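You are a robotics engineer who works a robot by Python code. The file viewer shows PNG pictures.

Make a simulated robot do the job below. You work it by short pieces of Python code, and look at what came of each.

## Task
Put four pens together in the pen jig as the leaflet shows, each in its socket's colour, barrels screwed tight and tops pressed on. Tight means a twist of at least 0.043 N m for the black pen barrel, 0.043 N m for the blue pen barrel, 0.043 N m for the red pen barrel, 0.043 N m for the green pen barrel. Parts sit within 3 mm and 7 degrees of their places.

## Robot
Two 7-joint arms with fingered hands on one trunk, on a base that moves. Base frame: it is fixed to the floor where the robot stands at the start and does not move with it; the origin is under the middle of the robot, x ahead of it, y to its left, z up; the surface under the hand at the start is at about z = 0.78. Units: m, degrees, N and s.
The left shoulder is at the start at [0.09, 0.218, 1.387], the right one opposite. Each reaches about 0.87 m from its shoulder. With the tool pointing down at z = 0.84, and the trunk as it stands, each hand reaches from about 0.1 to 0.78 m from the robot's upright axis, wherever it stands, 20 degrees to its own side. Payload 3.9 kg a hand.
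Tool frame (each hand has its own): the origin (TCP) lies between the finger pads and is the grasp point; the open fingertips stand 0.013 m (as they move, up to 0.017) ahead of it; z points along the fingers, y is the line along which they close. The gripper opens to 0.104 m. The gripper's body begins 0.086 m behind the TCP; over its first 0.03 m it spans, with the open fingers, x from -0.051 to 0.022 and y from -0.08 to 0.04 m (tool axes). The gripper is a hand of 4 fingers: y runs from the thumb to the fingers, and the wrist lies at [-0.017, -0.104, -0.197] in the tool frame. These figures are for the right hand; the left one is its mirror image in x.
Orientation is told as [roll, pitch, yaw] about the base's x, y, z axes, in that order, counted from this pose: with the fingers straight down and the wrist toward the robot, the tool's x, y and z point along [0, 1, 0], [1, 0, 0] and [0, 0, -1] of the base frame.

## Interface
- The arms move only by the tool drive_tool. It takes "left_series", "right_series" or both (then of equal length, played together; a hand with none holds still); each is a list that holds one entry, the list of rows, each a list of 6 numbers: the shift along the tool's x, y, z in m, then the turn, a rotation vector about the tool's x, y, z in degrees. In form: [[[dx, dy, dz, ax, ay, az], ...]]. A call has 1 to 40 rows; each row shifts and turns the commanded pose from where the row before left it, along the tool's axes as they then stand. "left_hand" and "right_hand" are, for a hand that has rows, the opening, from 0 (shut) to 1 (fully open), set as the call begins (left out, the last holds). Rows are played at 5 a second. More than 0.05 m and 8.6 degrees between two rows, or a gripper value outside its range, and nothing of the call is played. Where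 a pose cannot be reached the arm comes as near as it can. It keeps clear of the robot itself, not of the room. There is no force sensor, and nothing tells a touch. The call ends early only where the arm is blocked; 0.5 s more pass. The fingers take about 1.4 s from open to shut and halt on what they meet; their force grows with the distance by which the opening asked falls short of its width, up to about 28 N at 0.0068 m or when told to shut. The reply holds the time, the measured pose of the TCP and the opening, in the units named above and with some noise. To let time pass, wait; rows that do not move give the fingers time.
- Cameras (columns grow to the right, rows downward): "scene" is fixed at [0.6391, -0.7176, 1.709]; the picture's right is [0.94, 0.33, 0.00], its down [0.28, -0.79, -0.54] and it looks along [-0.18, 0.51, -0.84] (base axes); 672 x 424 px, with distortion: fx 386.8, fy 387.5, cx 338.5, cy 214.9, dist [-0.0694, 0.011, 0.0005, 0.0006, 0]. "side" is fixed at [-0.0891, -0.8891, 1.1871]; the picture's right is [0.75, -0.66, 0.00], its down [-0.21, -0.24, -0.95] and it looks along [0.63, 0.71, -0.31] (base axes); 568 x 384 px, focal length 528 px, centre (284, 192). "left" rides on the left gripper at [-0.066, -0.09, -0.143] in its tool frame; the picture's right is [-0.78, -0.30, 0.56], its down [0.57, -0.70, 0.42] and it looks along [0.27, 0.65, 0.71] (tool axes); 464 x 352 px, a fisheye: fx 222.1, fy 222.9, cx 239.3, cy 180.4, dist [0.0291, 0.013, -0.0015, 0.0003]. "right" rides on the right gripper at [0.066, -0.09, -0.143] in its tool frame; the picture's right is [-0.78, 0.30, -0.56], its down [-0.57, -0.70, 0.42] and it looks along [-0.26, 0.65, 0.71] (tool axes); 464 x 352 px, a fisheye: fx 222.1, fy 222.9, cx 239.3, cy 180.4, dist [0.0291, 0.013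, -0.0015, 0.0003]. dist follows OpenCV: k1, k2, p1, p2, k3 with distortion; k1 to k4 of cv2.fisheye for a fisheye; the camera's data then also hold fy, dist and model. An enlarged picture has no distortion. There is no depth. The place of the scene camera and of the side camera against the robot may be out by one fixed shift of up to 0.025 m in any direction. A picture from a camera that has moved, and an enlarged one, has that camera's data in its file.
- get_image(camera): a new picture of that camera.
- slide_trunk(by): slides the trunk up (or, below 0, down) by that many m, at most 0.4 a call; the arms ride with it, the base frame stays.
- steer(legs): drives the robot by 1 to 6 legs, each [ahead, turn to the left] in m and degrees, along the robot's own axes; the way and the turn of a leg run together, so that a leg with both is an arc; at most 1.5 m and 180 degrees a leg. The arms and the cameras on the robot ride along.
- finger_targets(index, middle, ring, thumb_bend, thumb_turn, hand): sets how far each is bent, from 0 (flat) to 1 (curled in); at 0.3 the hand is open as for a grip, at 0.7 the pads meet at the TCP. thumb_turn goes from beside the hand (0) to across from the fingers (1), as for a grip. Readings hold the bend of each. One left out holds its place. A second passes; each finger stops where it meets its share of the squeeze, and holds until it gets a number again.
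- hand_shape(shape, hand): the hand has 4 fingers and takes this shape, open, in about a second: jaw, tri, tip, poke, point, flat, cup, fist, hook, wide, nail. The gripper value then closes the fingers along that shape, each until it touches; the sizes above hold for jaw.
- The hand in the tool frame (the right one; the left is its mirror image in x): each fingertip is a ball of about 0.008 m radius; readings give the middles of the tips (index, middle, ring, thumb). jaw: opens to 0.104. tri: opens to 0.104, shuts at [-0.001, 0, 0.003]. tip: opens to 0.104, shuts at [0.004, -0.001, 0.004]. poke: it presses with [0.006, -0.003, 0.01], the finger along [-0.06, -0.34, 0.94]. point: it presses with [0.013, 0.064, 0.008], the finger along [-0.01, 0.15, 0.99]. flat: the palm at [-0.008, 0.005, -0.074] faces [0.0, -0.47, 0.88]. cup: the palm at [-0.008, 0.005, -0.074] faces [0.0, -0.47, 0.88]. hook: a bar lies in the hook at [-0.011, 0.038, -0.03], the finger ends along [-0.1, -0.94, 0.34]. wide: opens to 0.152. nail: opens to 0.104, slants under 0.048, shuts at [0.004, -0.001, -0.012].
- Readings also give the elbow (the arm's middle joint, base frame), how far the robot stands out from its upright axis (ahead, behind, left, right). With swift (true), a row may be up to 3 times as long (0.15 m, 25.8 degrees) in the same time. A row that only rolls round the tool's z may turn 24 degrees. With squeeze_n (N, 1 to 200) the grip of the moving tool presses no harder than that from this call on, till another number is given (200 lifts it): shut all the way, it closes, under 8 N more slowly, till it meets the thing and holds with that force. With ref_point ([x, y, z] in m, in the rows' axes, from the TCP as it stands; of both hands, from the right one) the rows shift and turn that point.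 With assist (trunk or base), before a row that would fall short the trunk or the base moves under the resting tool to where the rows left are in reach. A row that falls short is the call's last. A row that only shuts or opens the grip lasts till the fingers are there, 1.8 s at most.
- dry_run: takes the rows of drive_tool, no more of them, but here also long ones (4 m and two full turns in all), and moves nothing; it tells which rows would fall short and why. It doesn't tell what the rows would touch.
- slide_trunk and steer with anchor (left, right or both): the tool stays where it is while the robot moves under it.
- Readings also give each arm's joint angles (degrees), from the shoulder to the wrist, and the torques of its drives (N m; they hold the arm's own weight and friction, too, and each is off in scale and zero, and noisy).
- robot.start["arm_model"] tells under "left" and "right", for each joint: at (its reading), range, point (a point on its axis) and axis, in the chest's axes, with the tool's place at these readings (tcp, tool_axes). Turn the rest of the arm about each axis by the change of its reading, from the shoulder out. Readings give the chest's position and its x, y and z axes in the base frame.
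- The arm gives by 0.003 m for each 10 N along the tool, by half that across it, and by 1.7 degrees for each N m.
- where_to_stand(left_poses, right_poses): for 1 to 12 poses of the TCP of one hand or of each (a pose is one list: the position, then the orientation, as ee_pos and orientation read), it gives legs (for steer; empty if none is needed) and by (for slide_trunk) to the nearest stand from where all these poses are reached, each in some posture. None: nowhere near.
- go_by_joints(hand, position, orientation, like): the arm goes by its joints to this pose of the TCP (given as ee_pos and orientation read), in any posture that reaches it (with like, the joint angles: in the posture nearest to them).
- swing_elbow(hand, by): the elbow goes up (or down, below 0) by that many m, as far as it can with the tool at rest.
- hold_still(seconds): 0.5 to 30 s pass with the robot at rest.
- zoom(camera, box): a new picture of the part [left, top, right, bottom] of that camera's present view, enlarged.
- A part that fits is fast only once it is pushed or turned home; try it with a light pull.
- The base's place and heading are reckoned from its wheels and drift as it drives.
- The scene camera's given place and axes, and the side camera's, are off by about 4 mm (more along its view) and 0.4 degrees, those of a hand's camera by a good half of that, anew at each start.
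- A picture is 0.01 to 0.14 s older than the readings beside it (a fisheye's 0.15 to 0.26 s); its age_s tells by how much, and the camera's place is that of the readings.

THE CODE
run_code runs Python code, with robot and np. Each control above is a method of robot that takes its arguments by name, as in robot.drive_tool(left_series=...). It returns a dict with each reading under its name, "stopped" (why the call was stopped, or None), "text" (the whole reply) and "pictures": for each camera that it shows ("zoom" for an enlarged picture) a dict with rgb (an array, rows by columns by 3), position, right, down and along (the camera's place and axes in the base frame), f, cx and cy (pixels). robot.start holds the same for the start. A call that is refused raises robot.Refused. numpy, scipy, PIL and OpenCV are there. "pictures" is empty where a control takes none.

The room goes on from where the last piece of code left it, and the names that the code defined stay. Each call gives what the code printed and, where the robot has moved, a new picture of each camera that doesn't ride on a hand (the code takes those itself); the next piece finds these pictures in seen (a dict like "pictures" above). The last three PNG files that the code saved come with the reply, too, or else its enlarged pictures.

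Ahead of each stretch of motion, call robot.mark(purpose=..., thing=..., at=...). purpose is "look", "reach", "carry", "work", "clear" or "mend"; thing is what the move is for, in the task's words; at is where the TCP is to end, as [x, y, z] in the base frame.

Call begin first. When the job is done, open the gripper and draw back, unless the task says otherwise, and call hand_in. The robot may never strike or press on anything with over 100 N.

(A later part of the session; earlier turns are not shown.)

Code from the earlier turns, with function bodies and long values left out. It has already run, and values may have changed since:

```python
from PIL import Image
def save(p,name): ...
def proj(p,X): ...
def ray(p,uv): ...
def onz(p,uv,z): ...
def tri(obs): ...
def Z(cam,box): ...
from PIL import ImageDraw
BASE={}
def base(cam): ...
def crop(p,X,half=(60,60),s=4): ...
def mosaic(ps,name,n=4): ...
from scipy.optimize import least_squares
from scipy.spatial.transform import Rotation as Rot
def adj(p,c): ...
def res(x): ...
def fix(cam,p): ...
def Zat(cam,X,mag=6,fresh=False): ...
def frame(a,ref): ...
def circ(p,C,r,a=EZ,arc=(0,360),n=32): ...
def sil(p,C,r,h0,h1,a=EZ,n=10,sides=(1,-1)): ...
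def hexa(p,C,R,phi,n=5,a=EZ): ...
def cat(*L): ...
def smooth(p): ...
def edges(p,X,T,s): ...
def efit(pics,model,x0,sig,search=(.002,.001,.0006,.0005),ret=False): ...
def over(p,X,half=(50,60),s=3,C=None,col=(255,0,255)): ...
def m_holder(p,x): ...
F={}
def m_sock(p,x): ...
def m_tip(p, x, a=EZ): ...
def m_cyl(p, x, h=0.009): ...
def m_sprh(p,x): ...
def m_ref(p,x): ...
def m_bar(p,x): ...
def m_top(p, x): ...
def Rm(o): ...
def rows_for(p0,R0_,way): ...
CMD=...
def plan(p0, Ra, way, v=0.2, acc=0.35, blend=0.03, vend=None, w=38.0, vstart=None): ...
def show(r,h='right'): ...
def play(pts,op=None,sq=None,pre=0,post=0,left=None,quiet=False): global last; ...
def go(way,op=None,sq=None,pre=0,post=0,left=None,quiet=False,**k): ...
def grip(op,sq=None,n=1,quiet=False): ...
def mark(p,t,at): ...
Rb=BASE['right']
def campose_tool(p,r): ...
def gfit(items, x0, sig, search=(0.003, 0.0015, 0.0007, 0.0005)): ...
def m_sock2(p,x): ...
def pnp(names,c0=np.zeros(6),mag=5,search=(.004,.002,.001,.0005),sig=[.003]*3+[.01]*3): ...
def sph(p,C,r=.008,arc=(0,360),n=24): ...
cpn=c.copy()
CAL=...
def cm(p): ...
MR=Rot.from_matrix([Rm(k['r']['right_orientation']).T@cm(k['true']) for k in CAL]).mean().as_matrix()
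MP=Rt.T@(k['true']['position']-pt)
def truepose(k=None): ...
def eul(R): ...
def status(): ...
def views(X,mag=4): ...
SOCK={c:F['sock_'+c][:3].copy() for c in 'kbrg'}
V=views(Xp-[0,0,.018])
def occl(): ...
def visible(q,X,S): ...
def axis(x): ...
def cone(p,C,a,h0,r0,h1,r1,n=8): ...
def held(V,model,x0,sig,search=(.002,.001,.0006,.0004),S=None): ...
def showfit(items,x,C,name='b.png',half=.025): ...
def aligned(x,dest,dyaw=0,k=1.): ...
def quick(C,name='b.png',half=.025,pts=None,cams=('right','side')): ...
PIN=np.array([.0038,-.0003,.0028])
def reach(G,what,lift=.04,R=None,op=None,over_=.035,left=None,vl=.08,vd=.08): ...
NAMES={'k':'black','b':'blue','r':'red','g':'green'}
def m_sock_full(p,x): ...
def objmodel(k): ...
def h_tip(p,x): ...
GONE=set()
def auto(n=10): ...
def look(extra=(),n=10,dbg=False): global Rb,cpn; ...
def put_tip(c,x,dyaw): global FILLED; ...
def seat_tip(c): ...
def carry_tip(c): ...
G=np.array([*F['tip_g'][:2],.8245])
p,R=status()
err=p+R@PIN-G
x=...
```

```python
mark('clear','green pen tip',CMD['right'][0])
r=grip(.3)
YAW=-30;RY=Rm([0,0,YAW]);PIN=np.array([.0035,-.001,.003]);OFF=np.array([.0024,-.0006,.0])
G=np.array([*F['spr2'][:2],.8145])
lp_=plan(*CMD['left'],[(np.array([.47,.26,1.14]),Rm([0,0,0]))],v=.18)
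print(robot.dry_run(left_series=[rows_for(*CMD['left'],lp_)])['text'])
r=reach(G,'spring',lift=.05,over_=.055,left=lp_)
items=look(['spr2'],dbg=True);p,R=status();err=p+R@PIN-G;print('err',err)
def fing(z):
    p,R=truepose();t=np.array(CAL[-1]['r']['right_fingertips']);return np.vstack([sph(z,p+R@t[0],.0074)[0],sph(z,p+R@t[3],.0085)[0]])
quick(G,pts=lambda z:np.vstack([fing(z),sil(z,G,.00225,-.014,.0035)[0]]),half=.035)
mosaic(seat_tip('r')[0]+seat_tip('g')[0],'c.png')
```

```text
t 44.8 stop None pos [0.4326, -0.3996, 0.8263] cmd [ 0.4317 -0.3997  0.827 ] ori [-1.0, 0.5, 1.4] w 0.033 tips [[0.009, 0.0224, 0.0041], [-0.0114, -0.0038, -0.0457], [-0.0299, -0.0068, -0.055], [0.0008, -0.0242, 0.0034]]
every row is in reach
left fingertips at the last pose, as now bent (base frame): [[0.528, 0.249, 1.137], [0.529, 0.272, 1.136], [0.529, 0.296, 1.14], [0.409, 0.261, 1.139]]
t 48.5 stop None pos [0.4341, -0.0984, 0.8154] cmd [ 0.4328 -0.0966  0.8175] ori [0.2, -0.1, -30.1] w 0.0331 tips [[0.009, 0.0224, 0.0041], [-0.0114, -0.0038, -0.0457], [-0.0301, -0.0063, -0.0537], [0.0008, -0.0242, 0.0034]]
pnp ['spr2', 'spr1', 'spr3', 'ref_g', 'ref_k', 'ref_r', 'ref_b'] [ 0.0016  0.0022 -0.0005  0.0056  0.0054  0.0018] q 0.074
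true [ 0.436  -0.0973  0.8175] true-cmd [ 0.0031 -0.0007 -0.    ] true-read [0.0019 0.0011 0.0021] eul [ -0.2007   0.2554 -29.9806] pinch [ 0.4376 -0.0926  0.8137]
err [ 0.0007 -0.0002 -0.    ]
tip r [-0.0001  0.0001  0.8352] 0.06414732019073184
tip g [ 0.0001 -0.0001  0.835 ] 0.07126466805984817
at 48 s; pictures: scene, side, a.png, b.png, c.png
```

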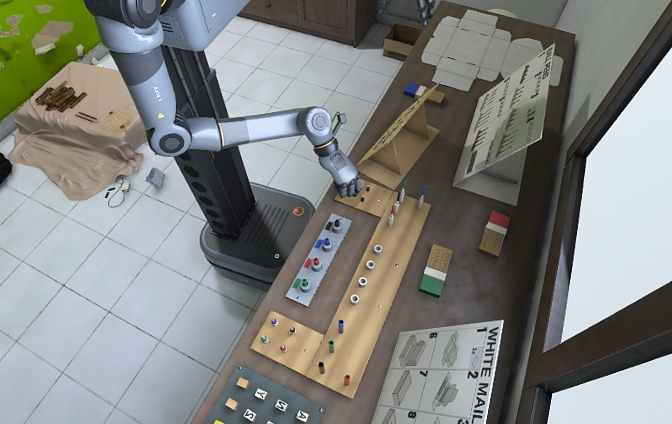

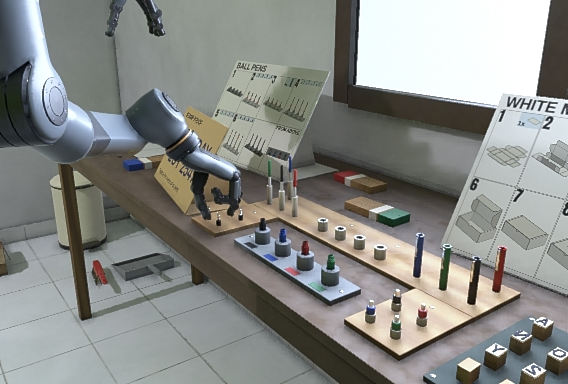

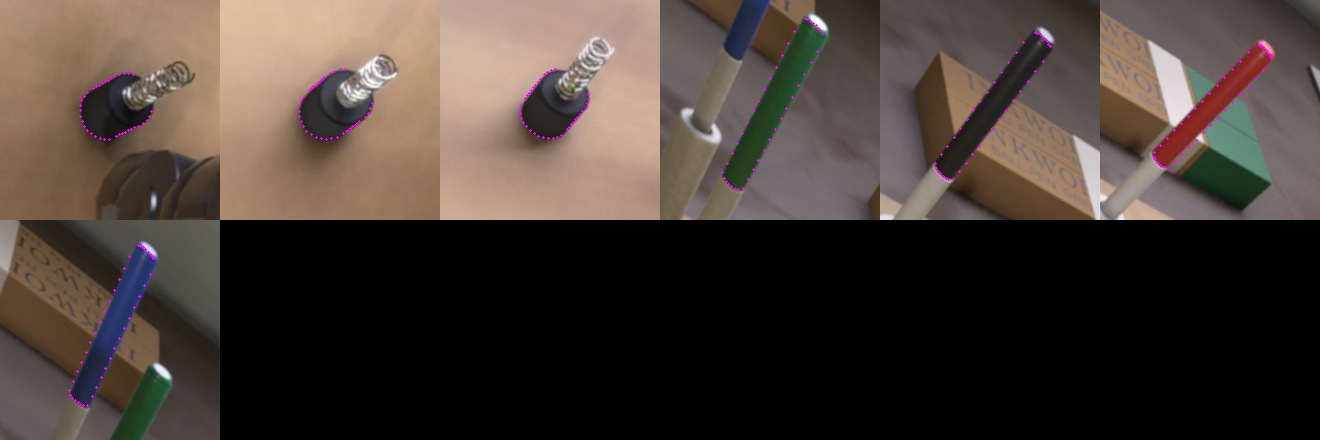

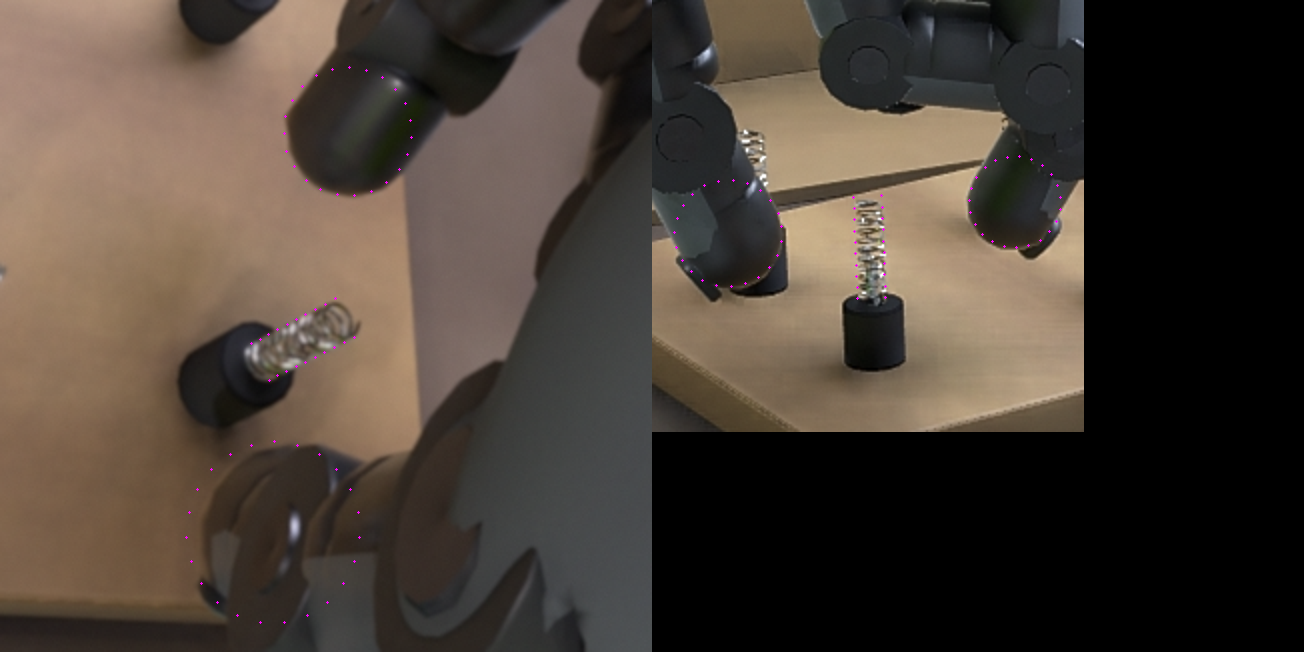

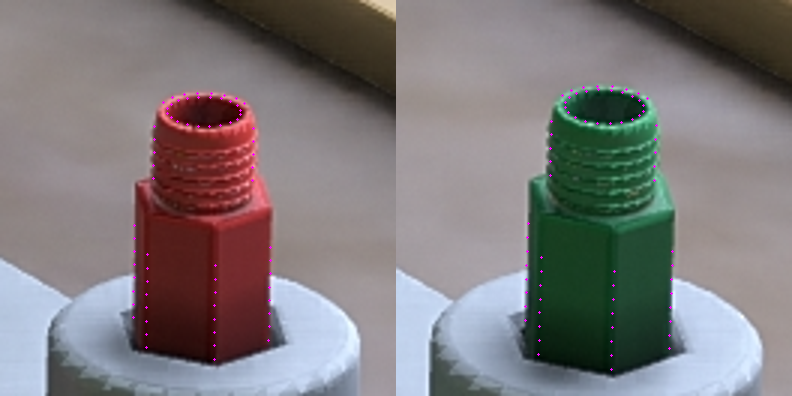

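```python
r=grip(0,5)
items=look(['spr2']);p,R=status()
quick(G,pts=lambda z:sil(z,G,.00225,-.014,.0035)[0],half=.022)
```

```text
t 50.4 stop None pos [0.434, -0.098, 0.8169] cmd [ 0.4328 -0.0966  0.8175] ori [0.2, -0.1, -30.1] w 0.0005 tips [[0.0064, 0.0047, 0.0036], [-0.0111, -0.0041, -0.0483], [-0.0295, -0.0069, -0.0553], [0.0003, -0.0097, 0.0034]]
pnp ['spr2', 'spr1', 'spr3', 'ref_g', 'ref_k', 'ref_r', 'ref_b'] [ 0.0009  0.0017 -0.0009  0.0056  0.0045  0.0022] q 0.065
true [ 0.436  -0.0972  0.8175] true-cmd [ 0.0031 -0.0007 -0.    ] true-read [0.002  0.0008 0.0006] eul [ -0.1533   0.2208 -29.9466] pinch [ 0.4355 -0.0931  0.814 ]
at 50 s; pictures: scene, side, b.png
```

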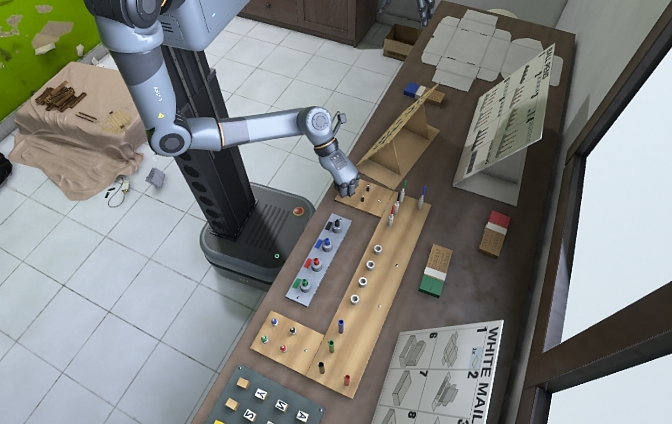

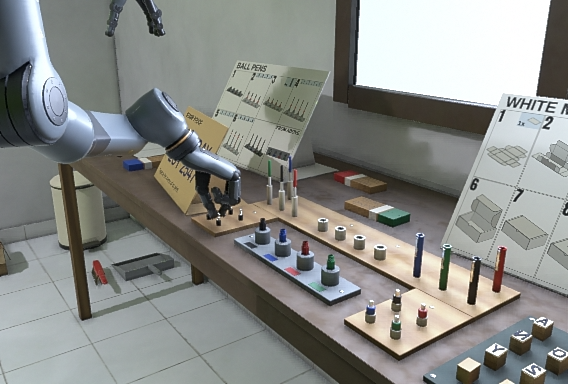

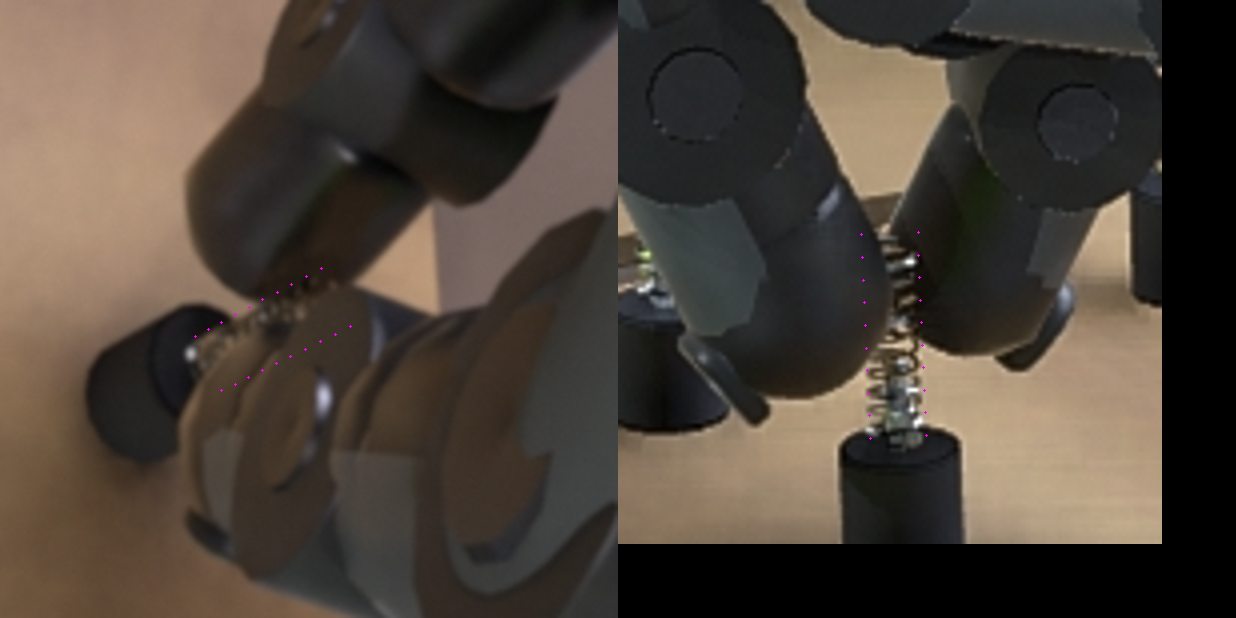

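```python
TIPZ={'k':.8355,'b':.8354,'r':.8352,'g':.835}
BORE={c:np.r_[SOCK[c][:2],TIPZ[c]] for c in 'kbrg'}
def carry_spr(k,c):
    p0=CMD['right'][0].copy();tgt=p0+np.r_[SOCK[c][:2]-F[k][:2],.039]+[.0005,0,0]
    mark('carry','spring for the '+NAMES[c]+' pen',tgt-[0,0,.007])
    r=go([(p0+[0,0,.016],RY,.04),(p0+[0,0,.058],RY,.1),(tgt+[0,0,.019],RY),(tgt,RY,.06)],blend=.015)
    items=look(['sock_'+c]);p,R=status()
    global V,qv,Cs
    Cs=p+R@[.0033,-.002,.003]-[0,0,.0145]
    V=views(Cs,6)
    qv=[crop(V[0],Cs,(100,100),4),crop(V[1],Cs,(50,50),8)]
    ims=[]
    for q in qv:
        im=Image.fromarray(q['rgb']);d=ImageDraw.Draw(im)
        for u,v in proj(q,np.vstack([circ(q,BORE[c],.0035)[0]])):d.ellipse([u-1,v-1,u+1,v+1],fill=(0,255,255))
        for u,v in proj(q,np.vstack([circ(q,Cs,.00225,n=16)[0],sil(q,Cs,.00225,0,.018)[0]])):d.ellipse([u-1,v-1,u+1,v+1],fill=(255,0,255))
        ims.append(np.array(im))
    mosaic(ims,'b.png');print('assumed bottom - bore',Cs-BORE[c])
carry_spr('spr2','k')
```

```text
t 53.0 stop None pos [0.4479, -0.2168, 0.8563] cmd [ 0.447  -0.2159  0.8565] ori [0.1, 0.0, -29.9] w 0.0002 tips [[0.0071, 0.0017, 0.0031], [-0.0101, -0.0029, -0.056], [-0.0296, -0.005, -0.0628], [-0.0004, -0.007, 0.002]]
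pnp ['sock_k', 'spr2', 'spr1', 'spr4', 'ref_r', 'ref_k', 'spr3', 'ref_g', 'ref_b', 'hold_r'] [ 0.0007  0.0017 -0.0001  0.0032  0.0004  0.0025] q 0.129
true [ 0.4493 -0.2163  0.8584] true-cmd [ 0.0023 -0.0004  0.0019] true-read [0.0014 0.0005 0.0021] eul [ -0.0419   0.0395 -29.9541] pinch [ 0.4487 -0.2121  0.8559]
assumed bottom - bore [-0.0006  0.0005  0.0054]
at 53 s; pictures: scene, side, b.png
```

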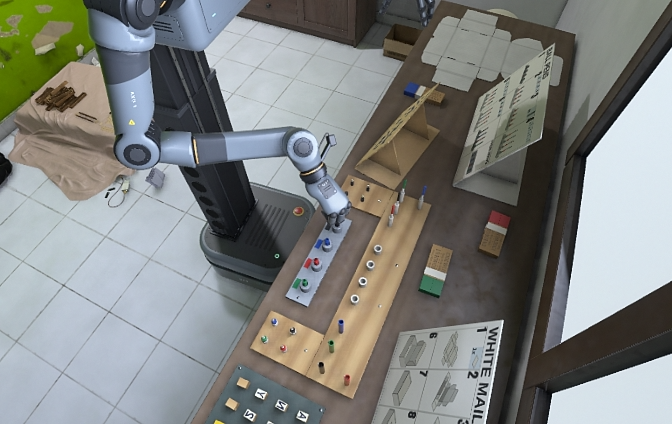

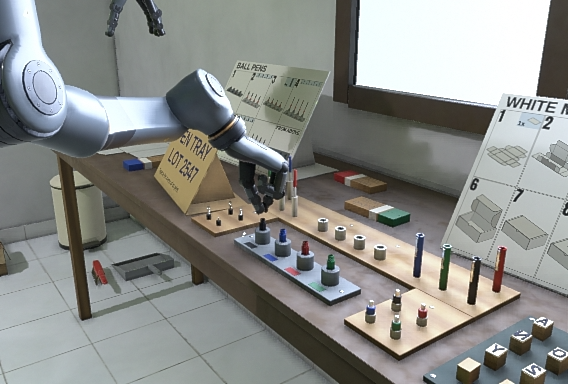

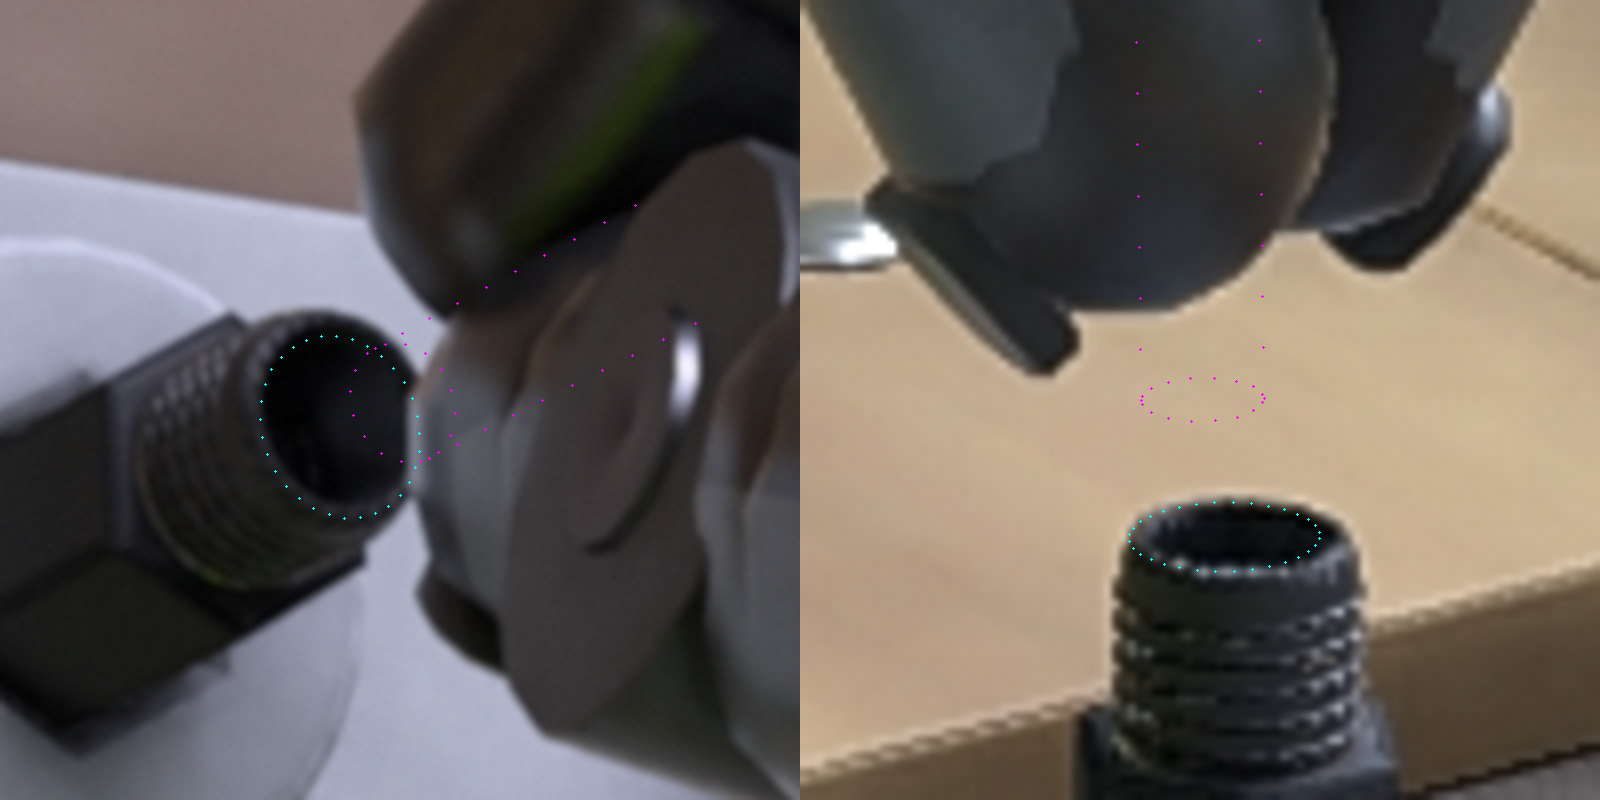

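```python
C=np.array([.46,-.085,.8])
ps=[Zat('side',C,5),Zat('scene',C,6),adj(Zat('right',C,3),cpn),Zat('scene',[.45,-.16,.79],4)]
mosaic(ps,'a.png',2)
```

```text
at 53 s; pictures: a.png
```

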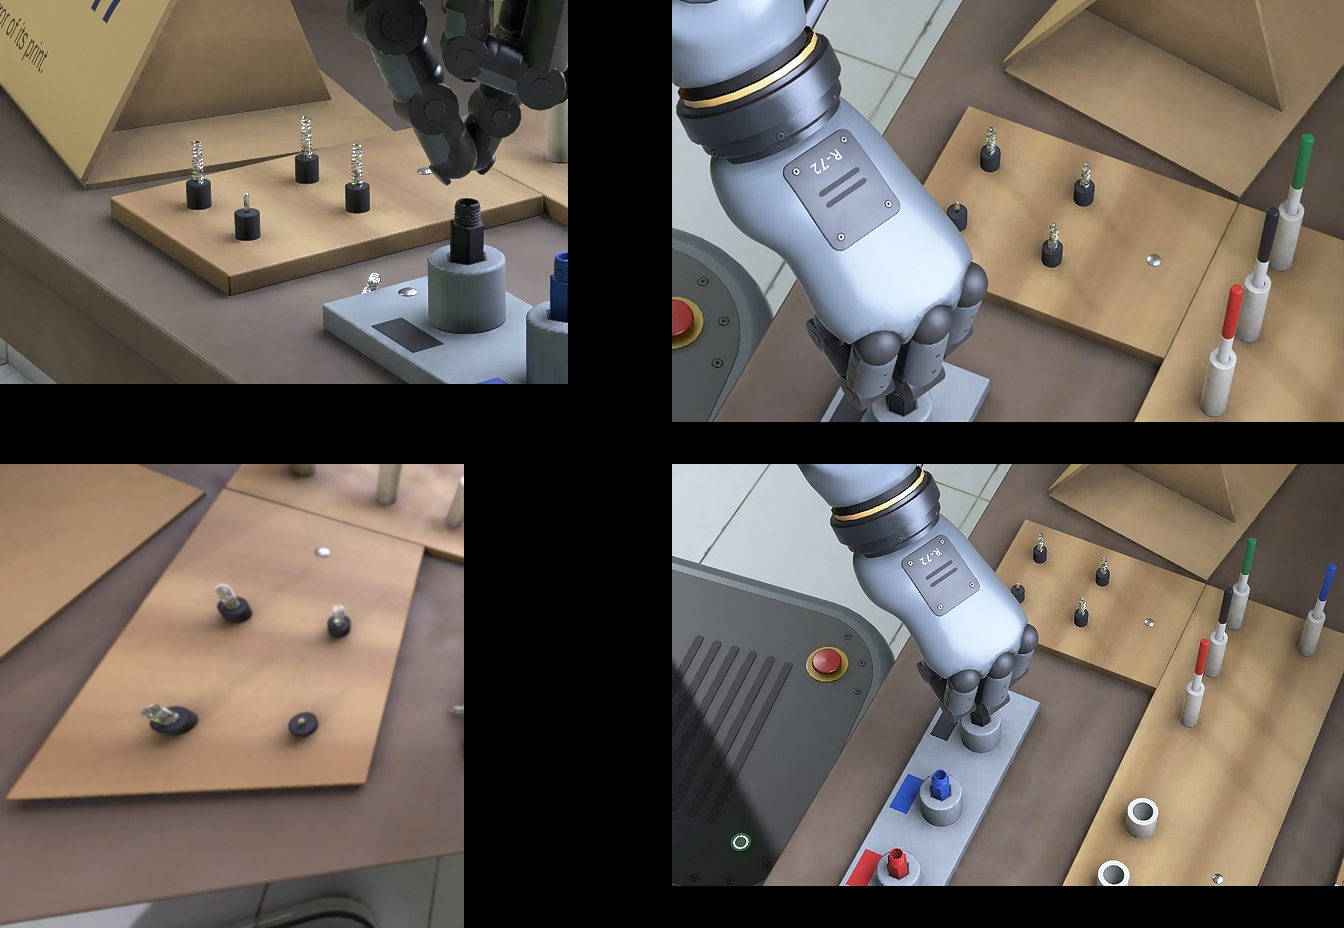

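```python
z=Zat('side',C,5);X=onz(z,(374,280),.7823);print(X)
zs=Zat('side',X,6);zr=adj(Zat('right',X,5),cpn)
qs=crop(zs,X,(80,80),5);qr=crop(zr,X,(200,200),2)
mosaic([qr,qs],'a.png')
```

```text
[ 0.4574 -0.1468  0.7823]
at 53 s; pictures: a.png
```

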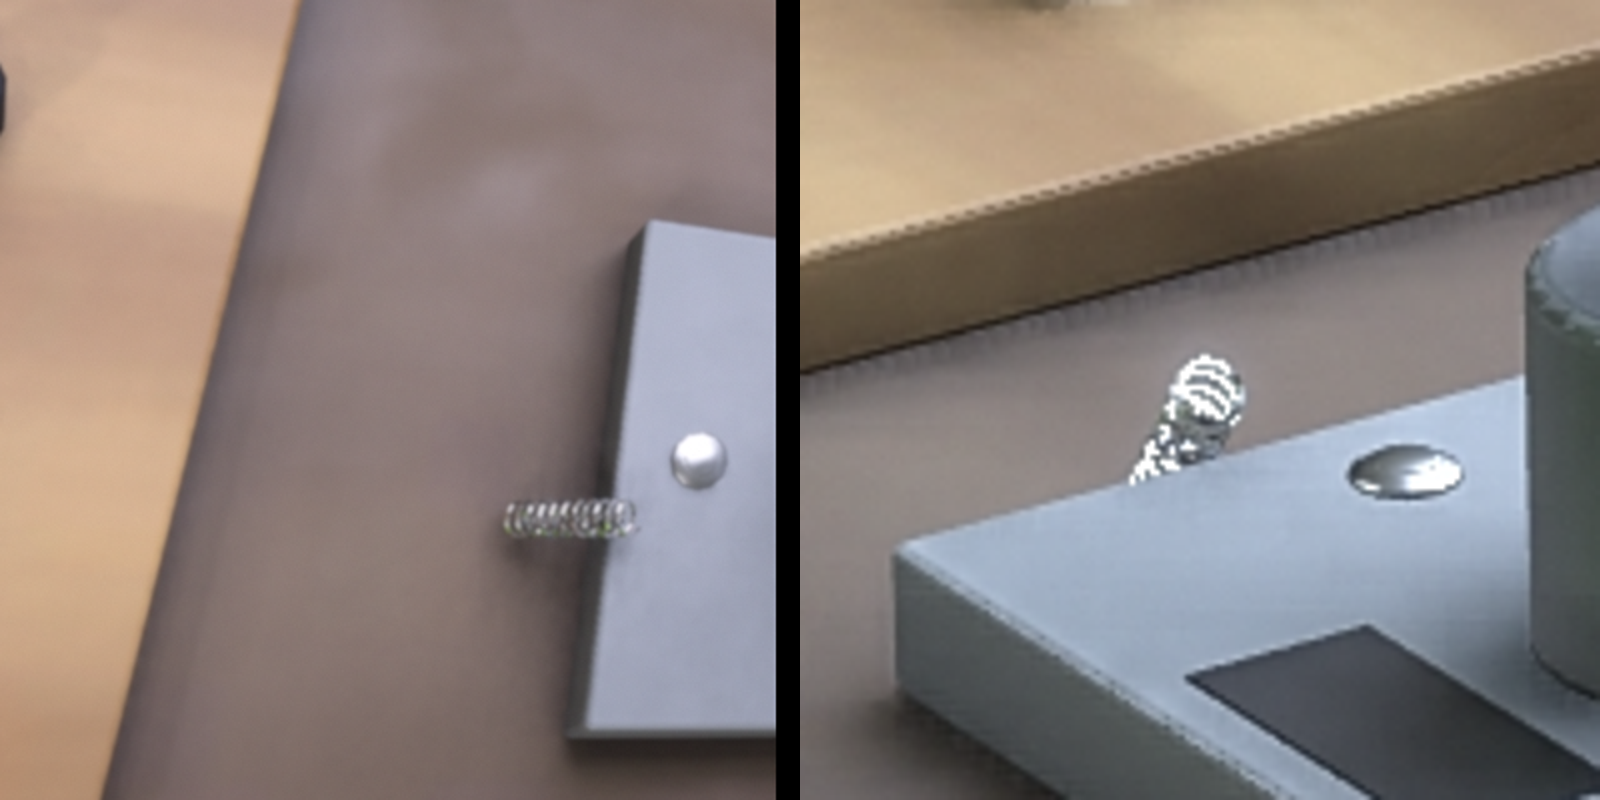

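```python
U,e=tri([(qr,(624,516)),(qs,(408,390))]);print(U,e)
for zz in(.7795,.781,.7825):
    Lw=onz(qr,(516,521),zz);d=U-Lw;print(Lw,np.linalg.norm(d),np.degrees(np.arcsin(d[2]/np.linalg.norm(d))),np.degrees(np.arctan2(d[1],d[0])),proj(qs,Lw))
print('plate corner',tri([(qr,(586,733)),(qs,(98,548))]),onz(qr,(652,221),.79),onz(qr,(570,740),.78))
print('tray edge',onz(qr,(298,5),.7895),onz(qr,(104,795),.7895))
```

```text
[ 0.4407 -0.17    0.7951] [4.1299865402415404e-05, 4.12998654023546e-05]
[ 0.4432 -0.1613  0.7795] 0.01806077505184443 59.747878306102365 -106.43659382516537 [[361.9121 570.3869]]
[ 0.443 -0.161  0.781] 0.016914897827250364 56.47612389556125 -104.30620129823089 [[354.7476 547.6579]]
[ 0.4427 -0.1606  0.7825] 0.01583946861848207 52.70790736572054 -102.2863333651069 [[347.5771 524.9101]]
plate corner (array([ 0.4181, -0.168 ,  0.7902]), [0.0004844230878083092, 0.00048442308780824624]) [ 0.4794 -0.174   0.79  ] [ 0.4177 -0.1686  0.78  ]
tray edge [ 0.5048 -0.1301  0.7895] [ 0.4166 -0.1221  0.7895]
at 53 s; pictures: none, as the robot has not moved
```

```python
G=np.array([*F['spr1'][:2],.8135]);tgt=G-RY@[-.001,-.001,.003]-OFF+[0,0,.035]
mark('reach','spring',tgt-[0,0,.035])
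p0=CMD['right'][0]
r=go([(p0+[0,.03,.012],RY),(tgt+[0,-.02,.01],RY),(tgt,RY)],op=.6)
r=robot.hand_shape(shape='tri',hand='right');show(r)
mark('look','spring',tgt)
r=grip(.045,5);print(r['right_bend'])
items=look(['spr1']);p,R=status()
Xp=p+R@[0,0,.003]
quick(Xp,pts=fing,half=.025,cams=('right','side','scene'))
```

```text
t 54.9 stop None pos [0.4406, -0.0515, 0.8511] cmd [ 0.4389 -0.0528  0.8515] ori [0.1, -0.1, -30.0] w 0.0651 tips [[0.0092, 0.0382, 0.0053], [-0.0113, -0.0034, -0.0457], [-0.0304, -0.0071, -0.0542], [-0.0011, -0.0406, 0.0032]]
t 55.8 stop None pos [0.4408, -0.052, 0.851] cmd [ 0.4389 -0.0528  0.8515] ori [0.2, 0.0, -30.0] w 0.0994 tips [[0.012, 0.0575, 0.0034], [-0.011, 0.0551, 0.0048], [-0.0304, -0.0071, -0.0542], [-0.0001, -0.0601, 0.0007]]
t 58.3 stop None pos [0.4408, -0.052, 0.851] cmd [ 0.4389 -0.0528  0.8515] ori [0.2, 0.0, -30.0] w 0.0057 tips [[0.0083, 0.0095, 0.0038], [-0.0111, 0.0099, 0.0043], [-0.0304, -0.0071, -0.0542], [-0.0002, -0.011, 0.0028]]
[0.68, 0.69, 0.95, 0.68, 1.0]
pnp ['spr1', 'spr3', 'ref_g', 'ref_k', 'ref_b'] [ 0.003   0.0019 -0.0018  0.0011  0.0067 -0.0006] q 0.028
true [ 0.4413 -0.0531  0.852 ] true-cmd [ 0.0025 -0.0002  0.0005] true-read [ 0.0005 -0.0011  0.001 ] eul [ -0.4091   0.2937 -30.1805] pinch [ 0.4427 -0.0492  0.8486]
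at 58 s; pictures: scene, side, b.png
```

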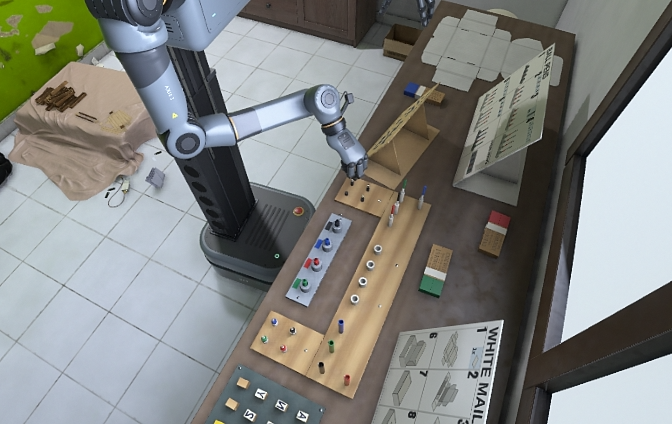

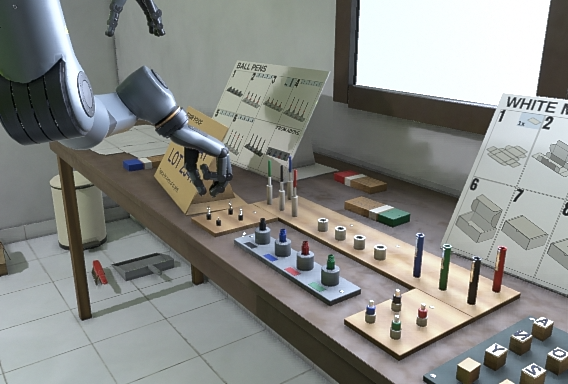

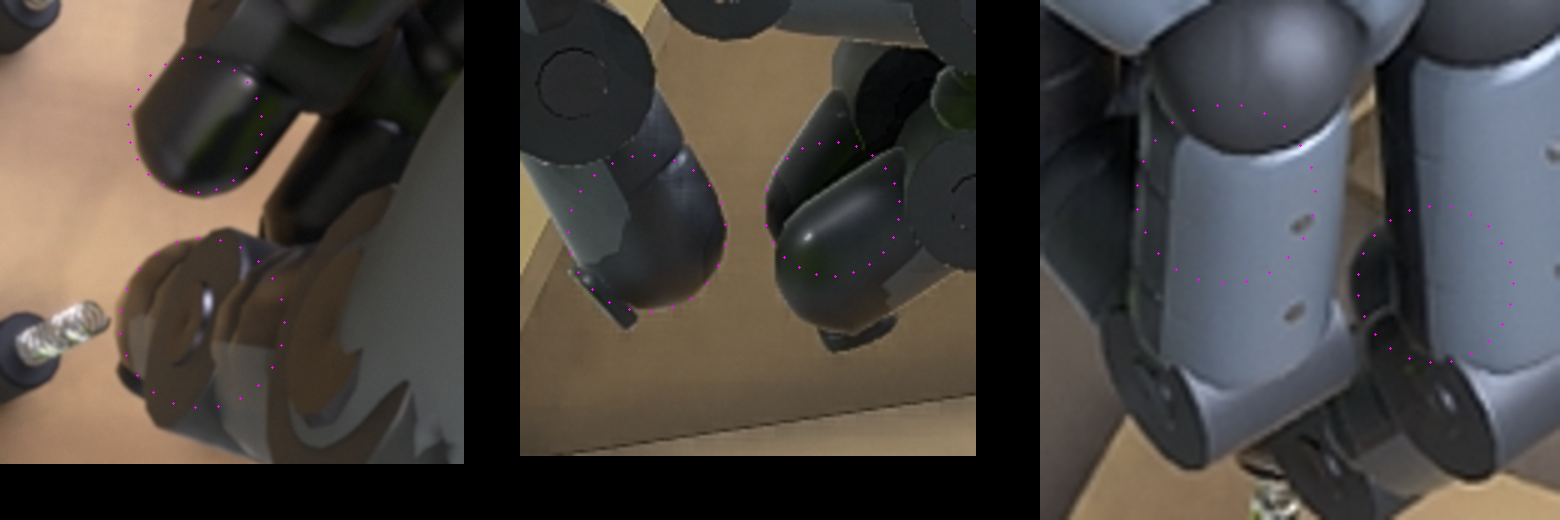

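```python
PIN=np.array([-.0018,.002,.0035]);OFF=np.array([.0026,-.0004,.0003])
G=np.array([*F['spr1'][:2],.8132]);tgt=G-RY@PIN-OFF
mark('reach','spring',tgt)
r=go([(tgt+[0,0,.022],RY),(tgt,RY,.05)],op=.17,v=.06,blend=.01)
items=look(['spr1']);p,R=status();err=p+R@PIN-G;print('err',err)
def fing3(z):
    p,R=truepose();t=np.array(CAL[-1]['r']['right_fingertips']);return np.vstack([sph(z,p+R@t[0],.0074)[0],sph(z,p+R@t[1],.0074)[0],sph(z,p+R@t[3],.0085)[0]])
quick(G,pts=lambda z:np.vstack([fing3(z),sil(z,G,.00225,-.0135,.0045)[0]]),half=.025)
```

```text
t 59.6 stop None pos [0.4375, -0.052, 0.8154] cmd [ 0.4365 -0.0508  0.8164] ori [0.1, 0.0, -30.0] w 0.0183 tips [[0.0083, 0.0158, 0.0037], [-0.0106, 0.0171, 0.0036], [-0.0304, -0.0071, -0.0542], [-0.0008, -0.0181, 0.0027]]
pnp ['spr1', 'ref_g', 'ref_k', 'ref_b', 'ref_r'] [ 0.0023  0.0031  0.0025  0.0008  0.0117 -0.0053] q 0.03
true [ 0.4389 -0.0507  0.819 ] true-cmd [0.0024 0.0001 0.0026] true-read [0.0014 0.0013 0.0036] eul [ -0.5892   0.5107 -30.3765] pinch [ 0.4397 -0.0469  0.8158]
err [-0.0003  0.0005  0.0023]
at 60 s; pictures: scene, side, b.png
```

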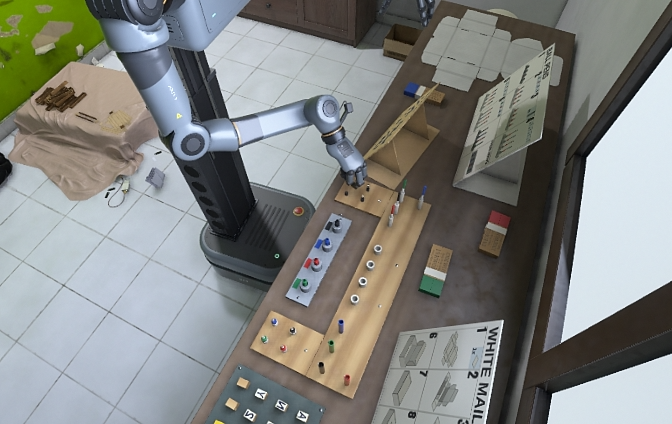

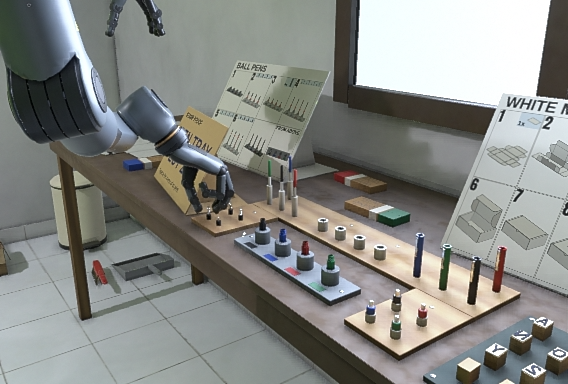

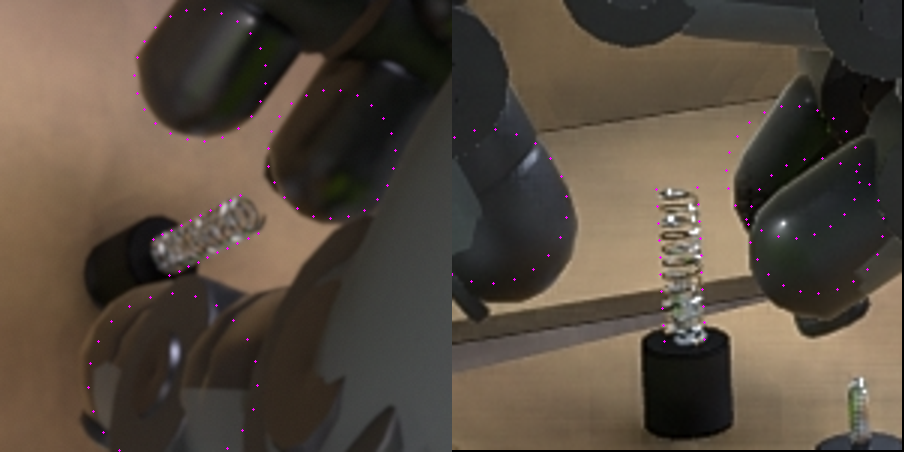

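```python
def gfit2(items,x0,sig,search,k=6.):
    x0=np.array(x0,float);x=x0.copy();sig=np.array(sig,float)
    for s in search:
        E=[]
        for p,fn in items:
            smooth(p);q,X,T=fn(p,x);sc=q['f']/abs((X.mean(0)-q['position'])@q['along'])
            uv,n,w=edges(q,X,T,max(1.5,round(s*sc)));H,W=p['rgb'].shape[:2]
            w=w*((uv[:,0]>4)&(uv[:,0]<W-4)&(uv[:,1]>4)&(uv[:,1]<H-4));E.append((uv,n,w,sc))
        c=max(1.5,s/.0005)
        def f(y):
            xx=x0+y*sig;out=[]
            for (p,fn),e in zip(items,E):
                q,X,T=fn(p,xx);r=((proj(q,X)-e[0])*e[1]).sum(1)/e[3]/.00012
                out.append(np.sign(r)*c*np.sqrt(np.log1p((r/c)**2))*e[2]/k*np.sqrt(30/max(len(r),12)))
            return np.concatenate(out+[y])
        r=least_squares(f,(x-x0)/sig,max_nfev=15);x=x0+r.x*sig
    return x,np.median(np.abs(r.fun[:-len(x)]))*.12*k
def camof(p,R,z):
    q=dict(z);q['position']=p+R@MP;M=R@MR;b=BASE['right'];Q=M@np.linalg.inv(cm(b))
    for a in('right','down','along'):q[a]=Q@z[a]
    return q
RAD={0:.0074,1:.0074,3:.0085}
def look(extra=(),n=9,dbg=False,fingers=()):
    global cpn,Rb,TIPS
    cpn=np.array([.0015,.001,-.001,.005,.004,.002])
    names=list(dict.fromkeys(list(extra)+auto(n)));Rb=b=BASE['right']
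    p0=.6*(CMD['right'][0]+[.0025,-.0005,.0002])+.4*(np.array(last['right_ee_pos'])+[.0019,0,.001])
    R0_=Rot.from_rotvec(np.radians([-.1,.08,0])).as_matrix()@Rm(last['right_orientation']);t0=np.array(last['right_fingertips'])
    def pose(x):return p0+x[:3],Rot.from_rotvec(x[3:6]).as_matrix()@R0_
    items=[]
    for k in names:
        z=Zat('right',F[k][:3]-[0,0,.008 if k[:3] not in('bar','ref') else .025],5)
        XT=objmodel(k)(camof(p0,R0_,z))
        def fn(p,x,XT=XT):return (camof(*pose(x),p),)+XT
        items.append((z,fn))
    if fingers:
        zs=Zat('side',p0,6);zr=Zat('right',p0,4)
        for j,i in enumerate(fingers):
            def cen(x,i=i,j=j):p,R=pose(x);return p+R@(t0[i]+x[6+3*j:9+3*j])
            S=[(p0+R0_@(t0[m]+s*np.array([0,.017*np.sign(t0[m][1]),-.03])),RAD[m]+.0005) for m in fingers if m!=i for s in(0,.3,.6,1)]
            for z in (zs,zr):
                if z is zr and i==3:continue
                q=z if z is zs else camof(p0,R0_,z);C=cen(np.zeros(15));X,T=sph(q,C,RAD[i],n=48)
                dn=R0_@np.array([0,-np.sign(t0[i][1])*.55,.83]);inw=R0_@np.array([0,-np.sign(t0[i][1]),.1]);u=(X-C)/RAD[i]
                m=(u@dn>.05)&(u@inw>-.15)&visible(q,X,S)
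                if m.sum()<4:continue
                def fn(p,x,m=m,cen=cen,i=i,side=z is zs):
                    q=p if side else camof(*pose(x),p);X,T=sph(q,cen(x),RAD[i],n=48);return q,X[m],T[m]
                items.append((z,fn))
    nf=len(fingers)
    x,q=gfit2(items,np.zeros(6+3*nf),[.001]*3+[.0028]*3+[.0005]*3*nf,(.003,.0015,.0008,.0005))
    p,R=pose(x);tr=camof(p,R,b);cpn=np.r_[tr['position']-b['position'],Rot.from_matrix(cm(tr)@np.linalg.inv(cm(b))).as_rotvec()]
    rr={k:v for k,v in last.items() if k!='pictures'};TIPS=t0.copy()
    for j,i in enumerate(fingers):TIPS[i]+=x[6+3*j:9+3*j]
    rr['right_fingertips']=TIPS.tolist()
    CAL.append(dict(r=rr,cmd=[CMD['right'][0].copy(),CMD['right'][1].copy()],raw=b,true=tr))
    print('pnp',names,'q',round(q,3),'tips',TIPS[list(fingers)].round(4).tolist())
    if dbg:mosaic([over(*fn(p,x)[:2],(110,110),1) for p,fn in items],'a.png',6)
    return items
items=look(['spr1'],dbg=True,fingers=(0,1,3));p,R=status();err=p+R@PIN-G;print('err',err,R.T@err)
quick(G,pts=lambda z:np.vstack([fing3(z),sil(z,G,.00225,-.0135,.0045)[0]]),half=.025)
```

```text
pnp ['spr1', 'ref_g', 'ref_k', 'ref_b', 'ref_r'] q 0.081 tips [[0.0083, 0.0163, 0.0035], [-0.0107, 0.0167, 0.0038], [-0.0008, -0.0177, 0.0027]]
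true [ 0.4388 -0.0515  0.8171] true-cmd [ 0.0023 -0.0006  0.0007] true-read [0.0013 0.0005 0.0017] eul [ -0.0525  -0.1089 -29.9702] pinch [ 0.44   -0.0479  0.814 ]
err [-0.0003 -0.0002  0.0004] [-0.0003 -0.0001 -0.0004]
at 60 s; pictures: a.png, b.png
```

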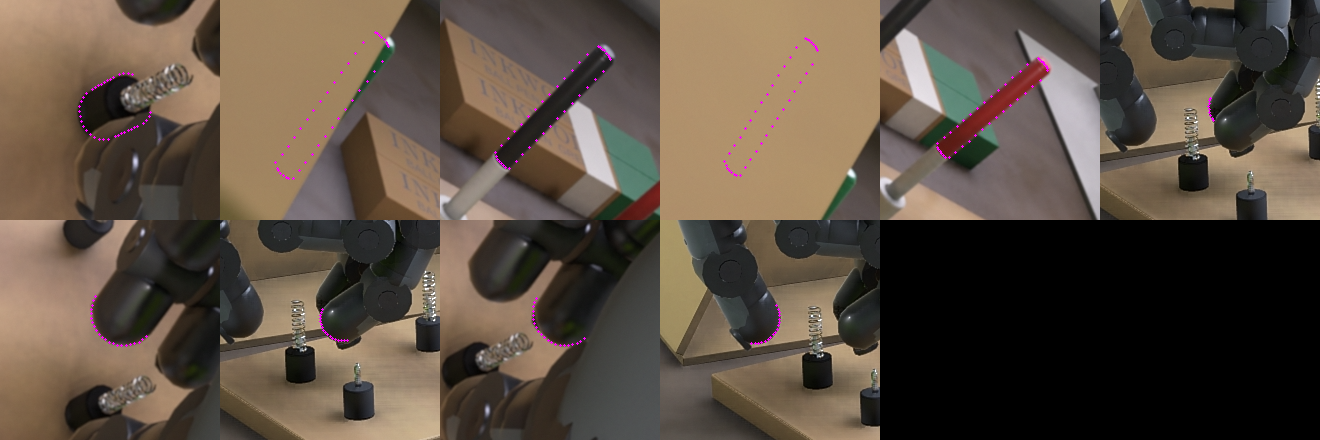

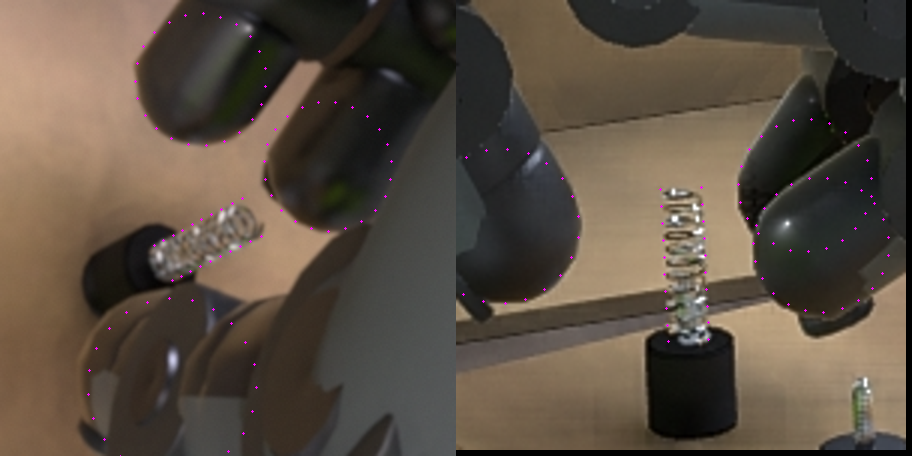

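```python
r=grip(0,5);print(r['right_bend'])
GONE|={'ref_g','ref_b'}
items=look(['spr1']);p,R=status()
quick(G,pts=lambda z:sil(z,G,.00225,-.014,.0045)[0],half=.02)
```

```text
t 60.9 stop None pos [0.437, -0.0517, 0.8159] cmd [ 0.4365 -0.0508  0.8164] ori [0.2, 0.0, -30.0] w 0.0002 tips [[0.007, 0.0047, 0.0029], [-0.0114, 0.0025, 0.0038], [-0.0294, -0.0064, -0.0564], [-0.0005, -0.0053, 0.0014]]
[0.71, 0.71, 0.96, 0.7, 1.0]
pnp ['spr1', 'ref_k', 'ref_r'] q 0.093 tips []
true [ 0.4389 -0.0513  0.8156] true-cmd [ 0.0024 -0.0005 -0.0008] true-read [ 0.0019  0.0004 -0.0003] eul [  0.0243   0.1169 -29.9471] pinch [ 0.4402 -0.0483  0.8135]
at 61 s; pictures: scene, side, b.png
```

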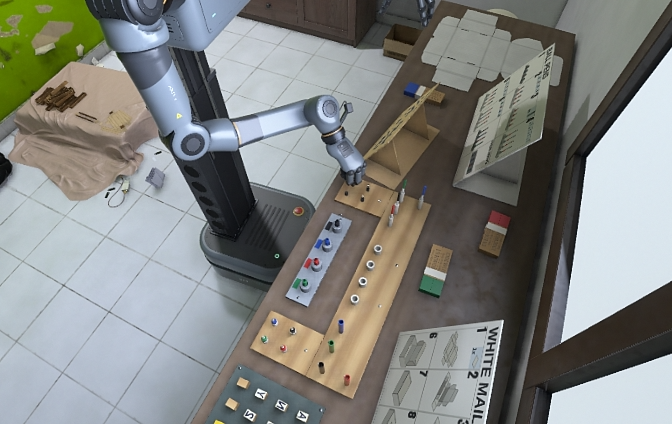

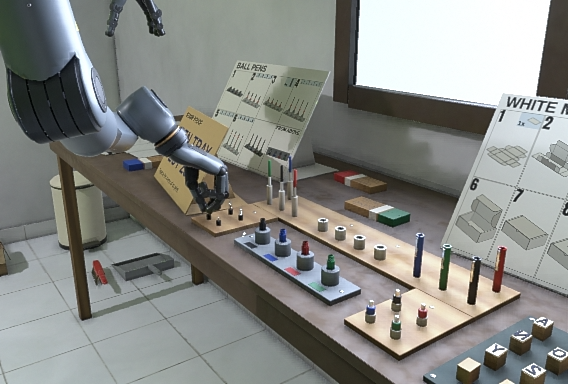

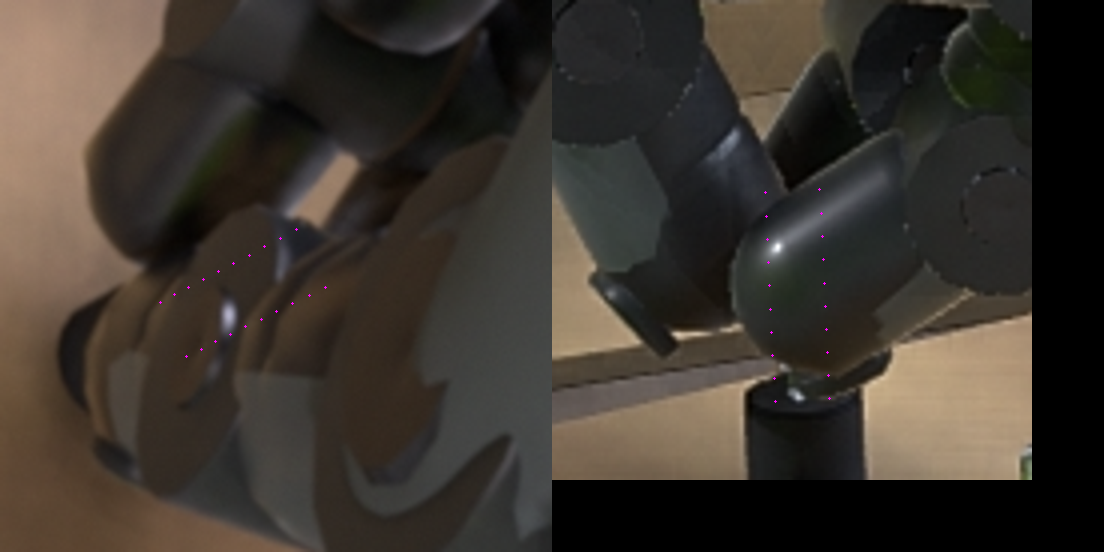

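```python
p0=CMD['right'][0].copy();mark('carry','spring for the black pen',p0+np.r_[SOCK['k'][:2]-F['spr1'][:2],.031])
r=go([(p0+[0,0,.005],RY,.02)])
def big(C,cams=('side',),half=.014,pts=None,name='b.png',size=700):
    ims=[]
    for cam in cams:
        z=adj(Zat('right',C,6),cpn) if cam=='right' else Zat(cam,C,6)
        sc=z['f']/((C-z['position'])@z['along']);h=int(half*sc);s=max(1,int(round(size/2/h)))
        q=crop(z,C,(h,h),s);q['rgb']=(255*(q['rgb']/255)**.7).astype(np.uint8);QV[cam]=q
        im=Image.fromarray(q['rgb']);d=ImageDraw.Draw(im)
        if pts:
            for u,v in proj(q,pts(q)):d.ellipse([u-1,v-1,u+1,v+1],fill=(255,0,255))
        ims.append(np.array(im))
    mosaic(ims,name,len(ims));print([i.shape for i in ims])
QV={}
big(G-[0,0,.006],cams=('side','scene'))
```

```text
t 61.8 stop None pos [0.4381, -0.0516, 0.8202] cmd [ 0.4365 -0.0508  0.8214] ori [0.2, 0.0, -30.0] w 0.0002 tips [[0.007, 0.0045, 0.0028], [-0.0107, 0.0015, 0.0027], [-0.0298, -0.0062, -0.0601], [0.0015, -0.0043, 0.0018]]
[(672, 672, 3), (672, 672, 3)]
at 62 s; pictures: scene, side, b.png
```

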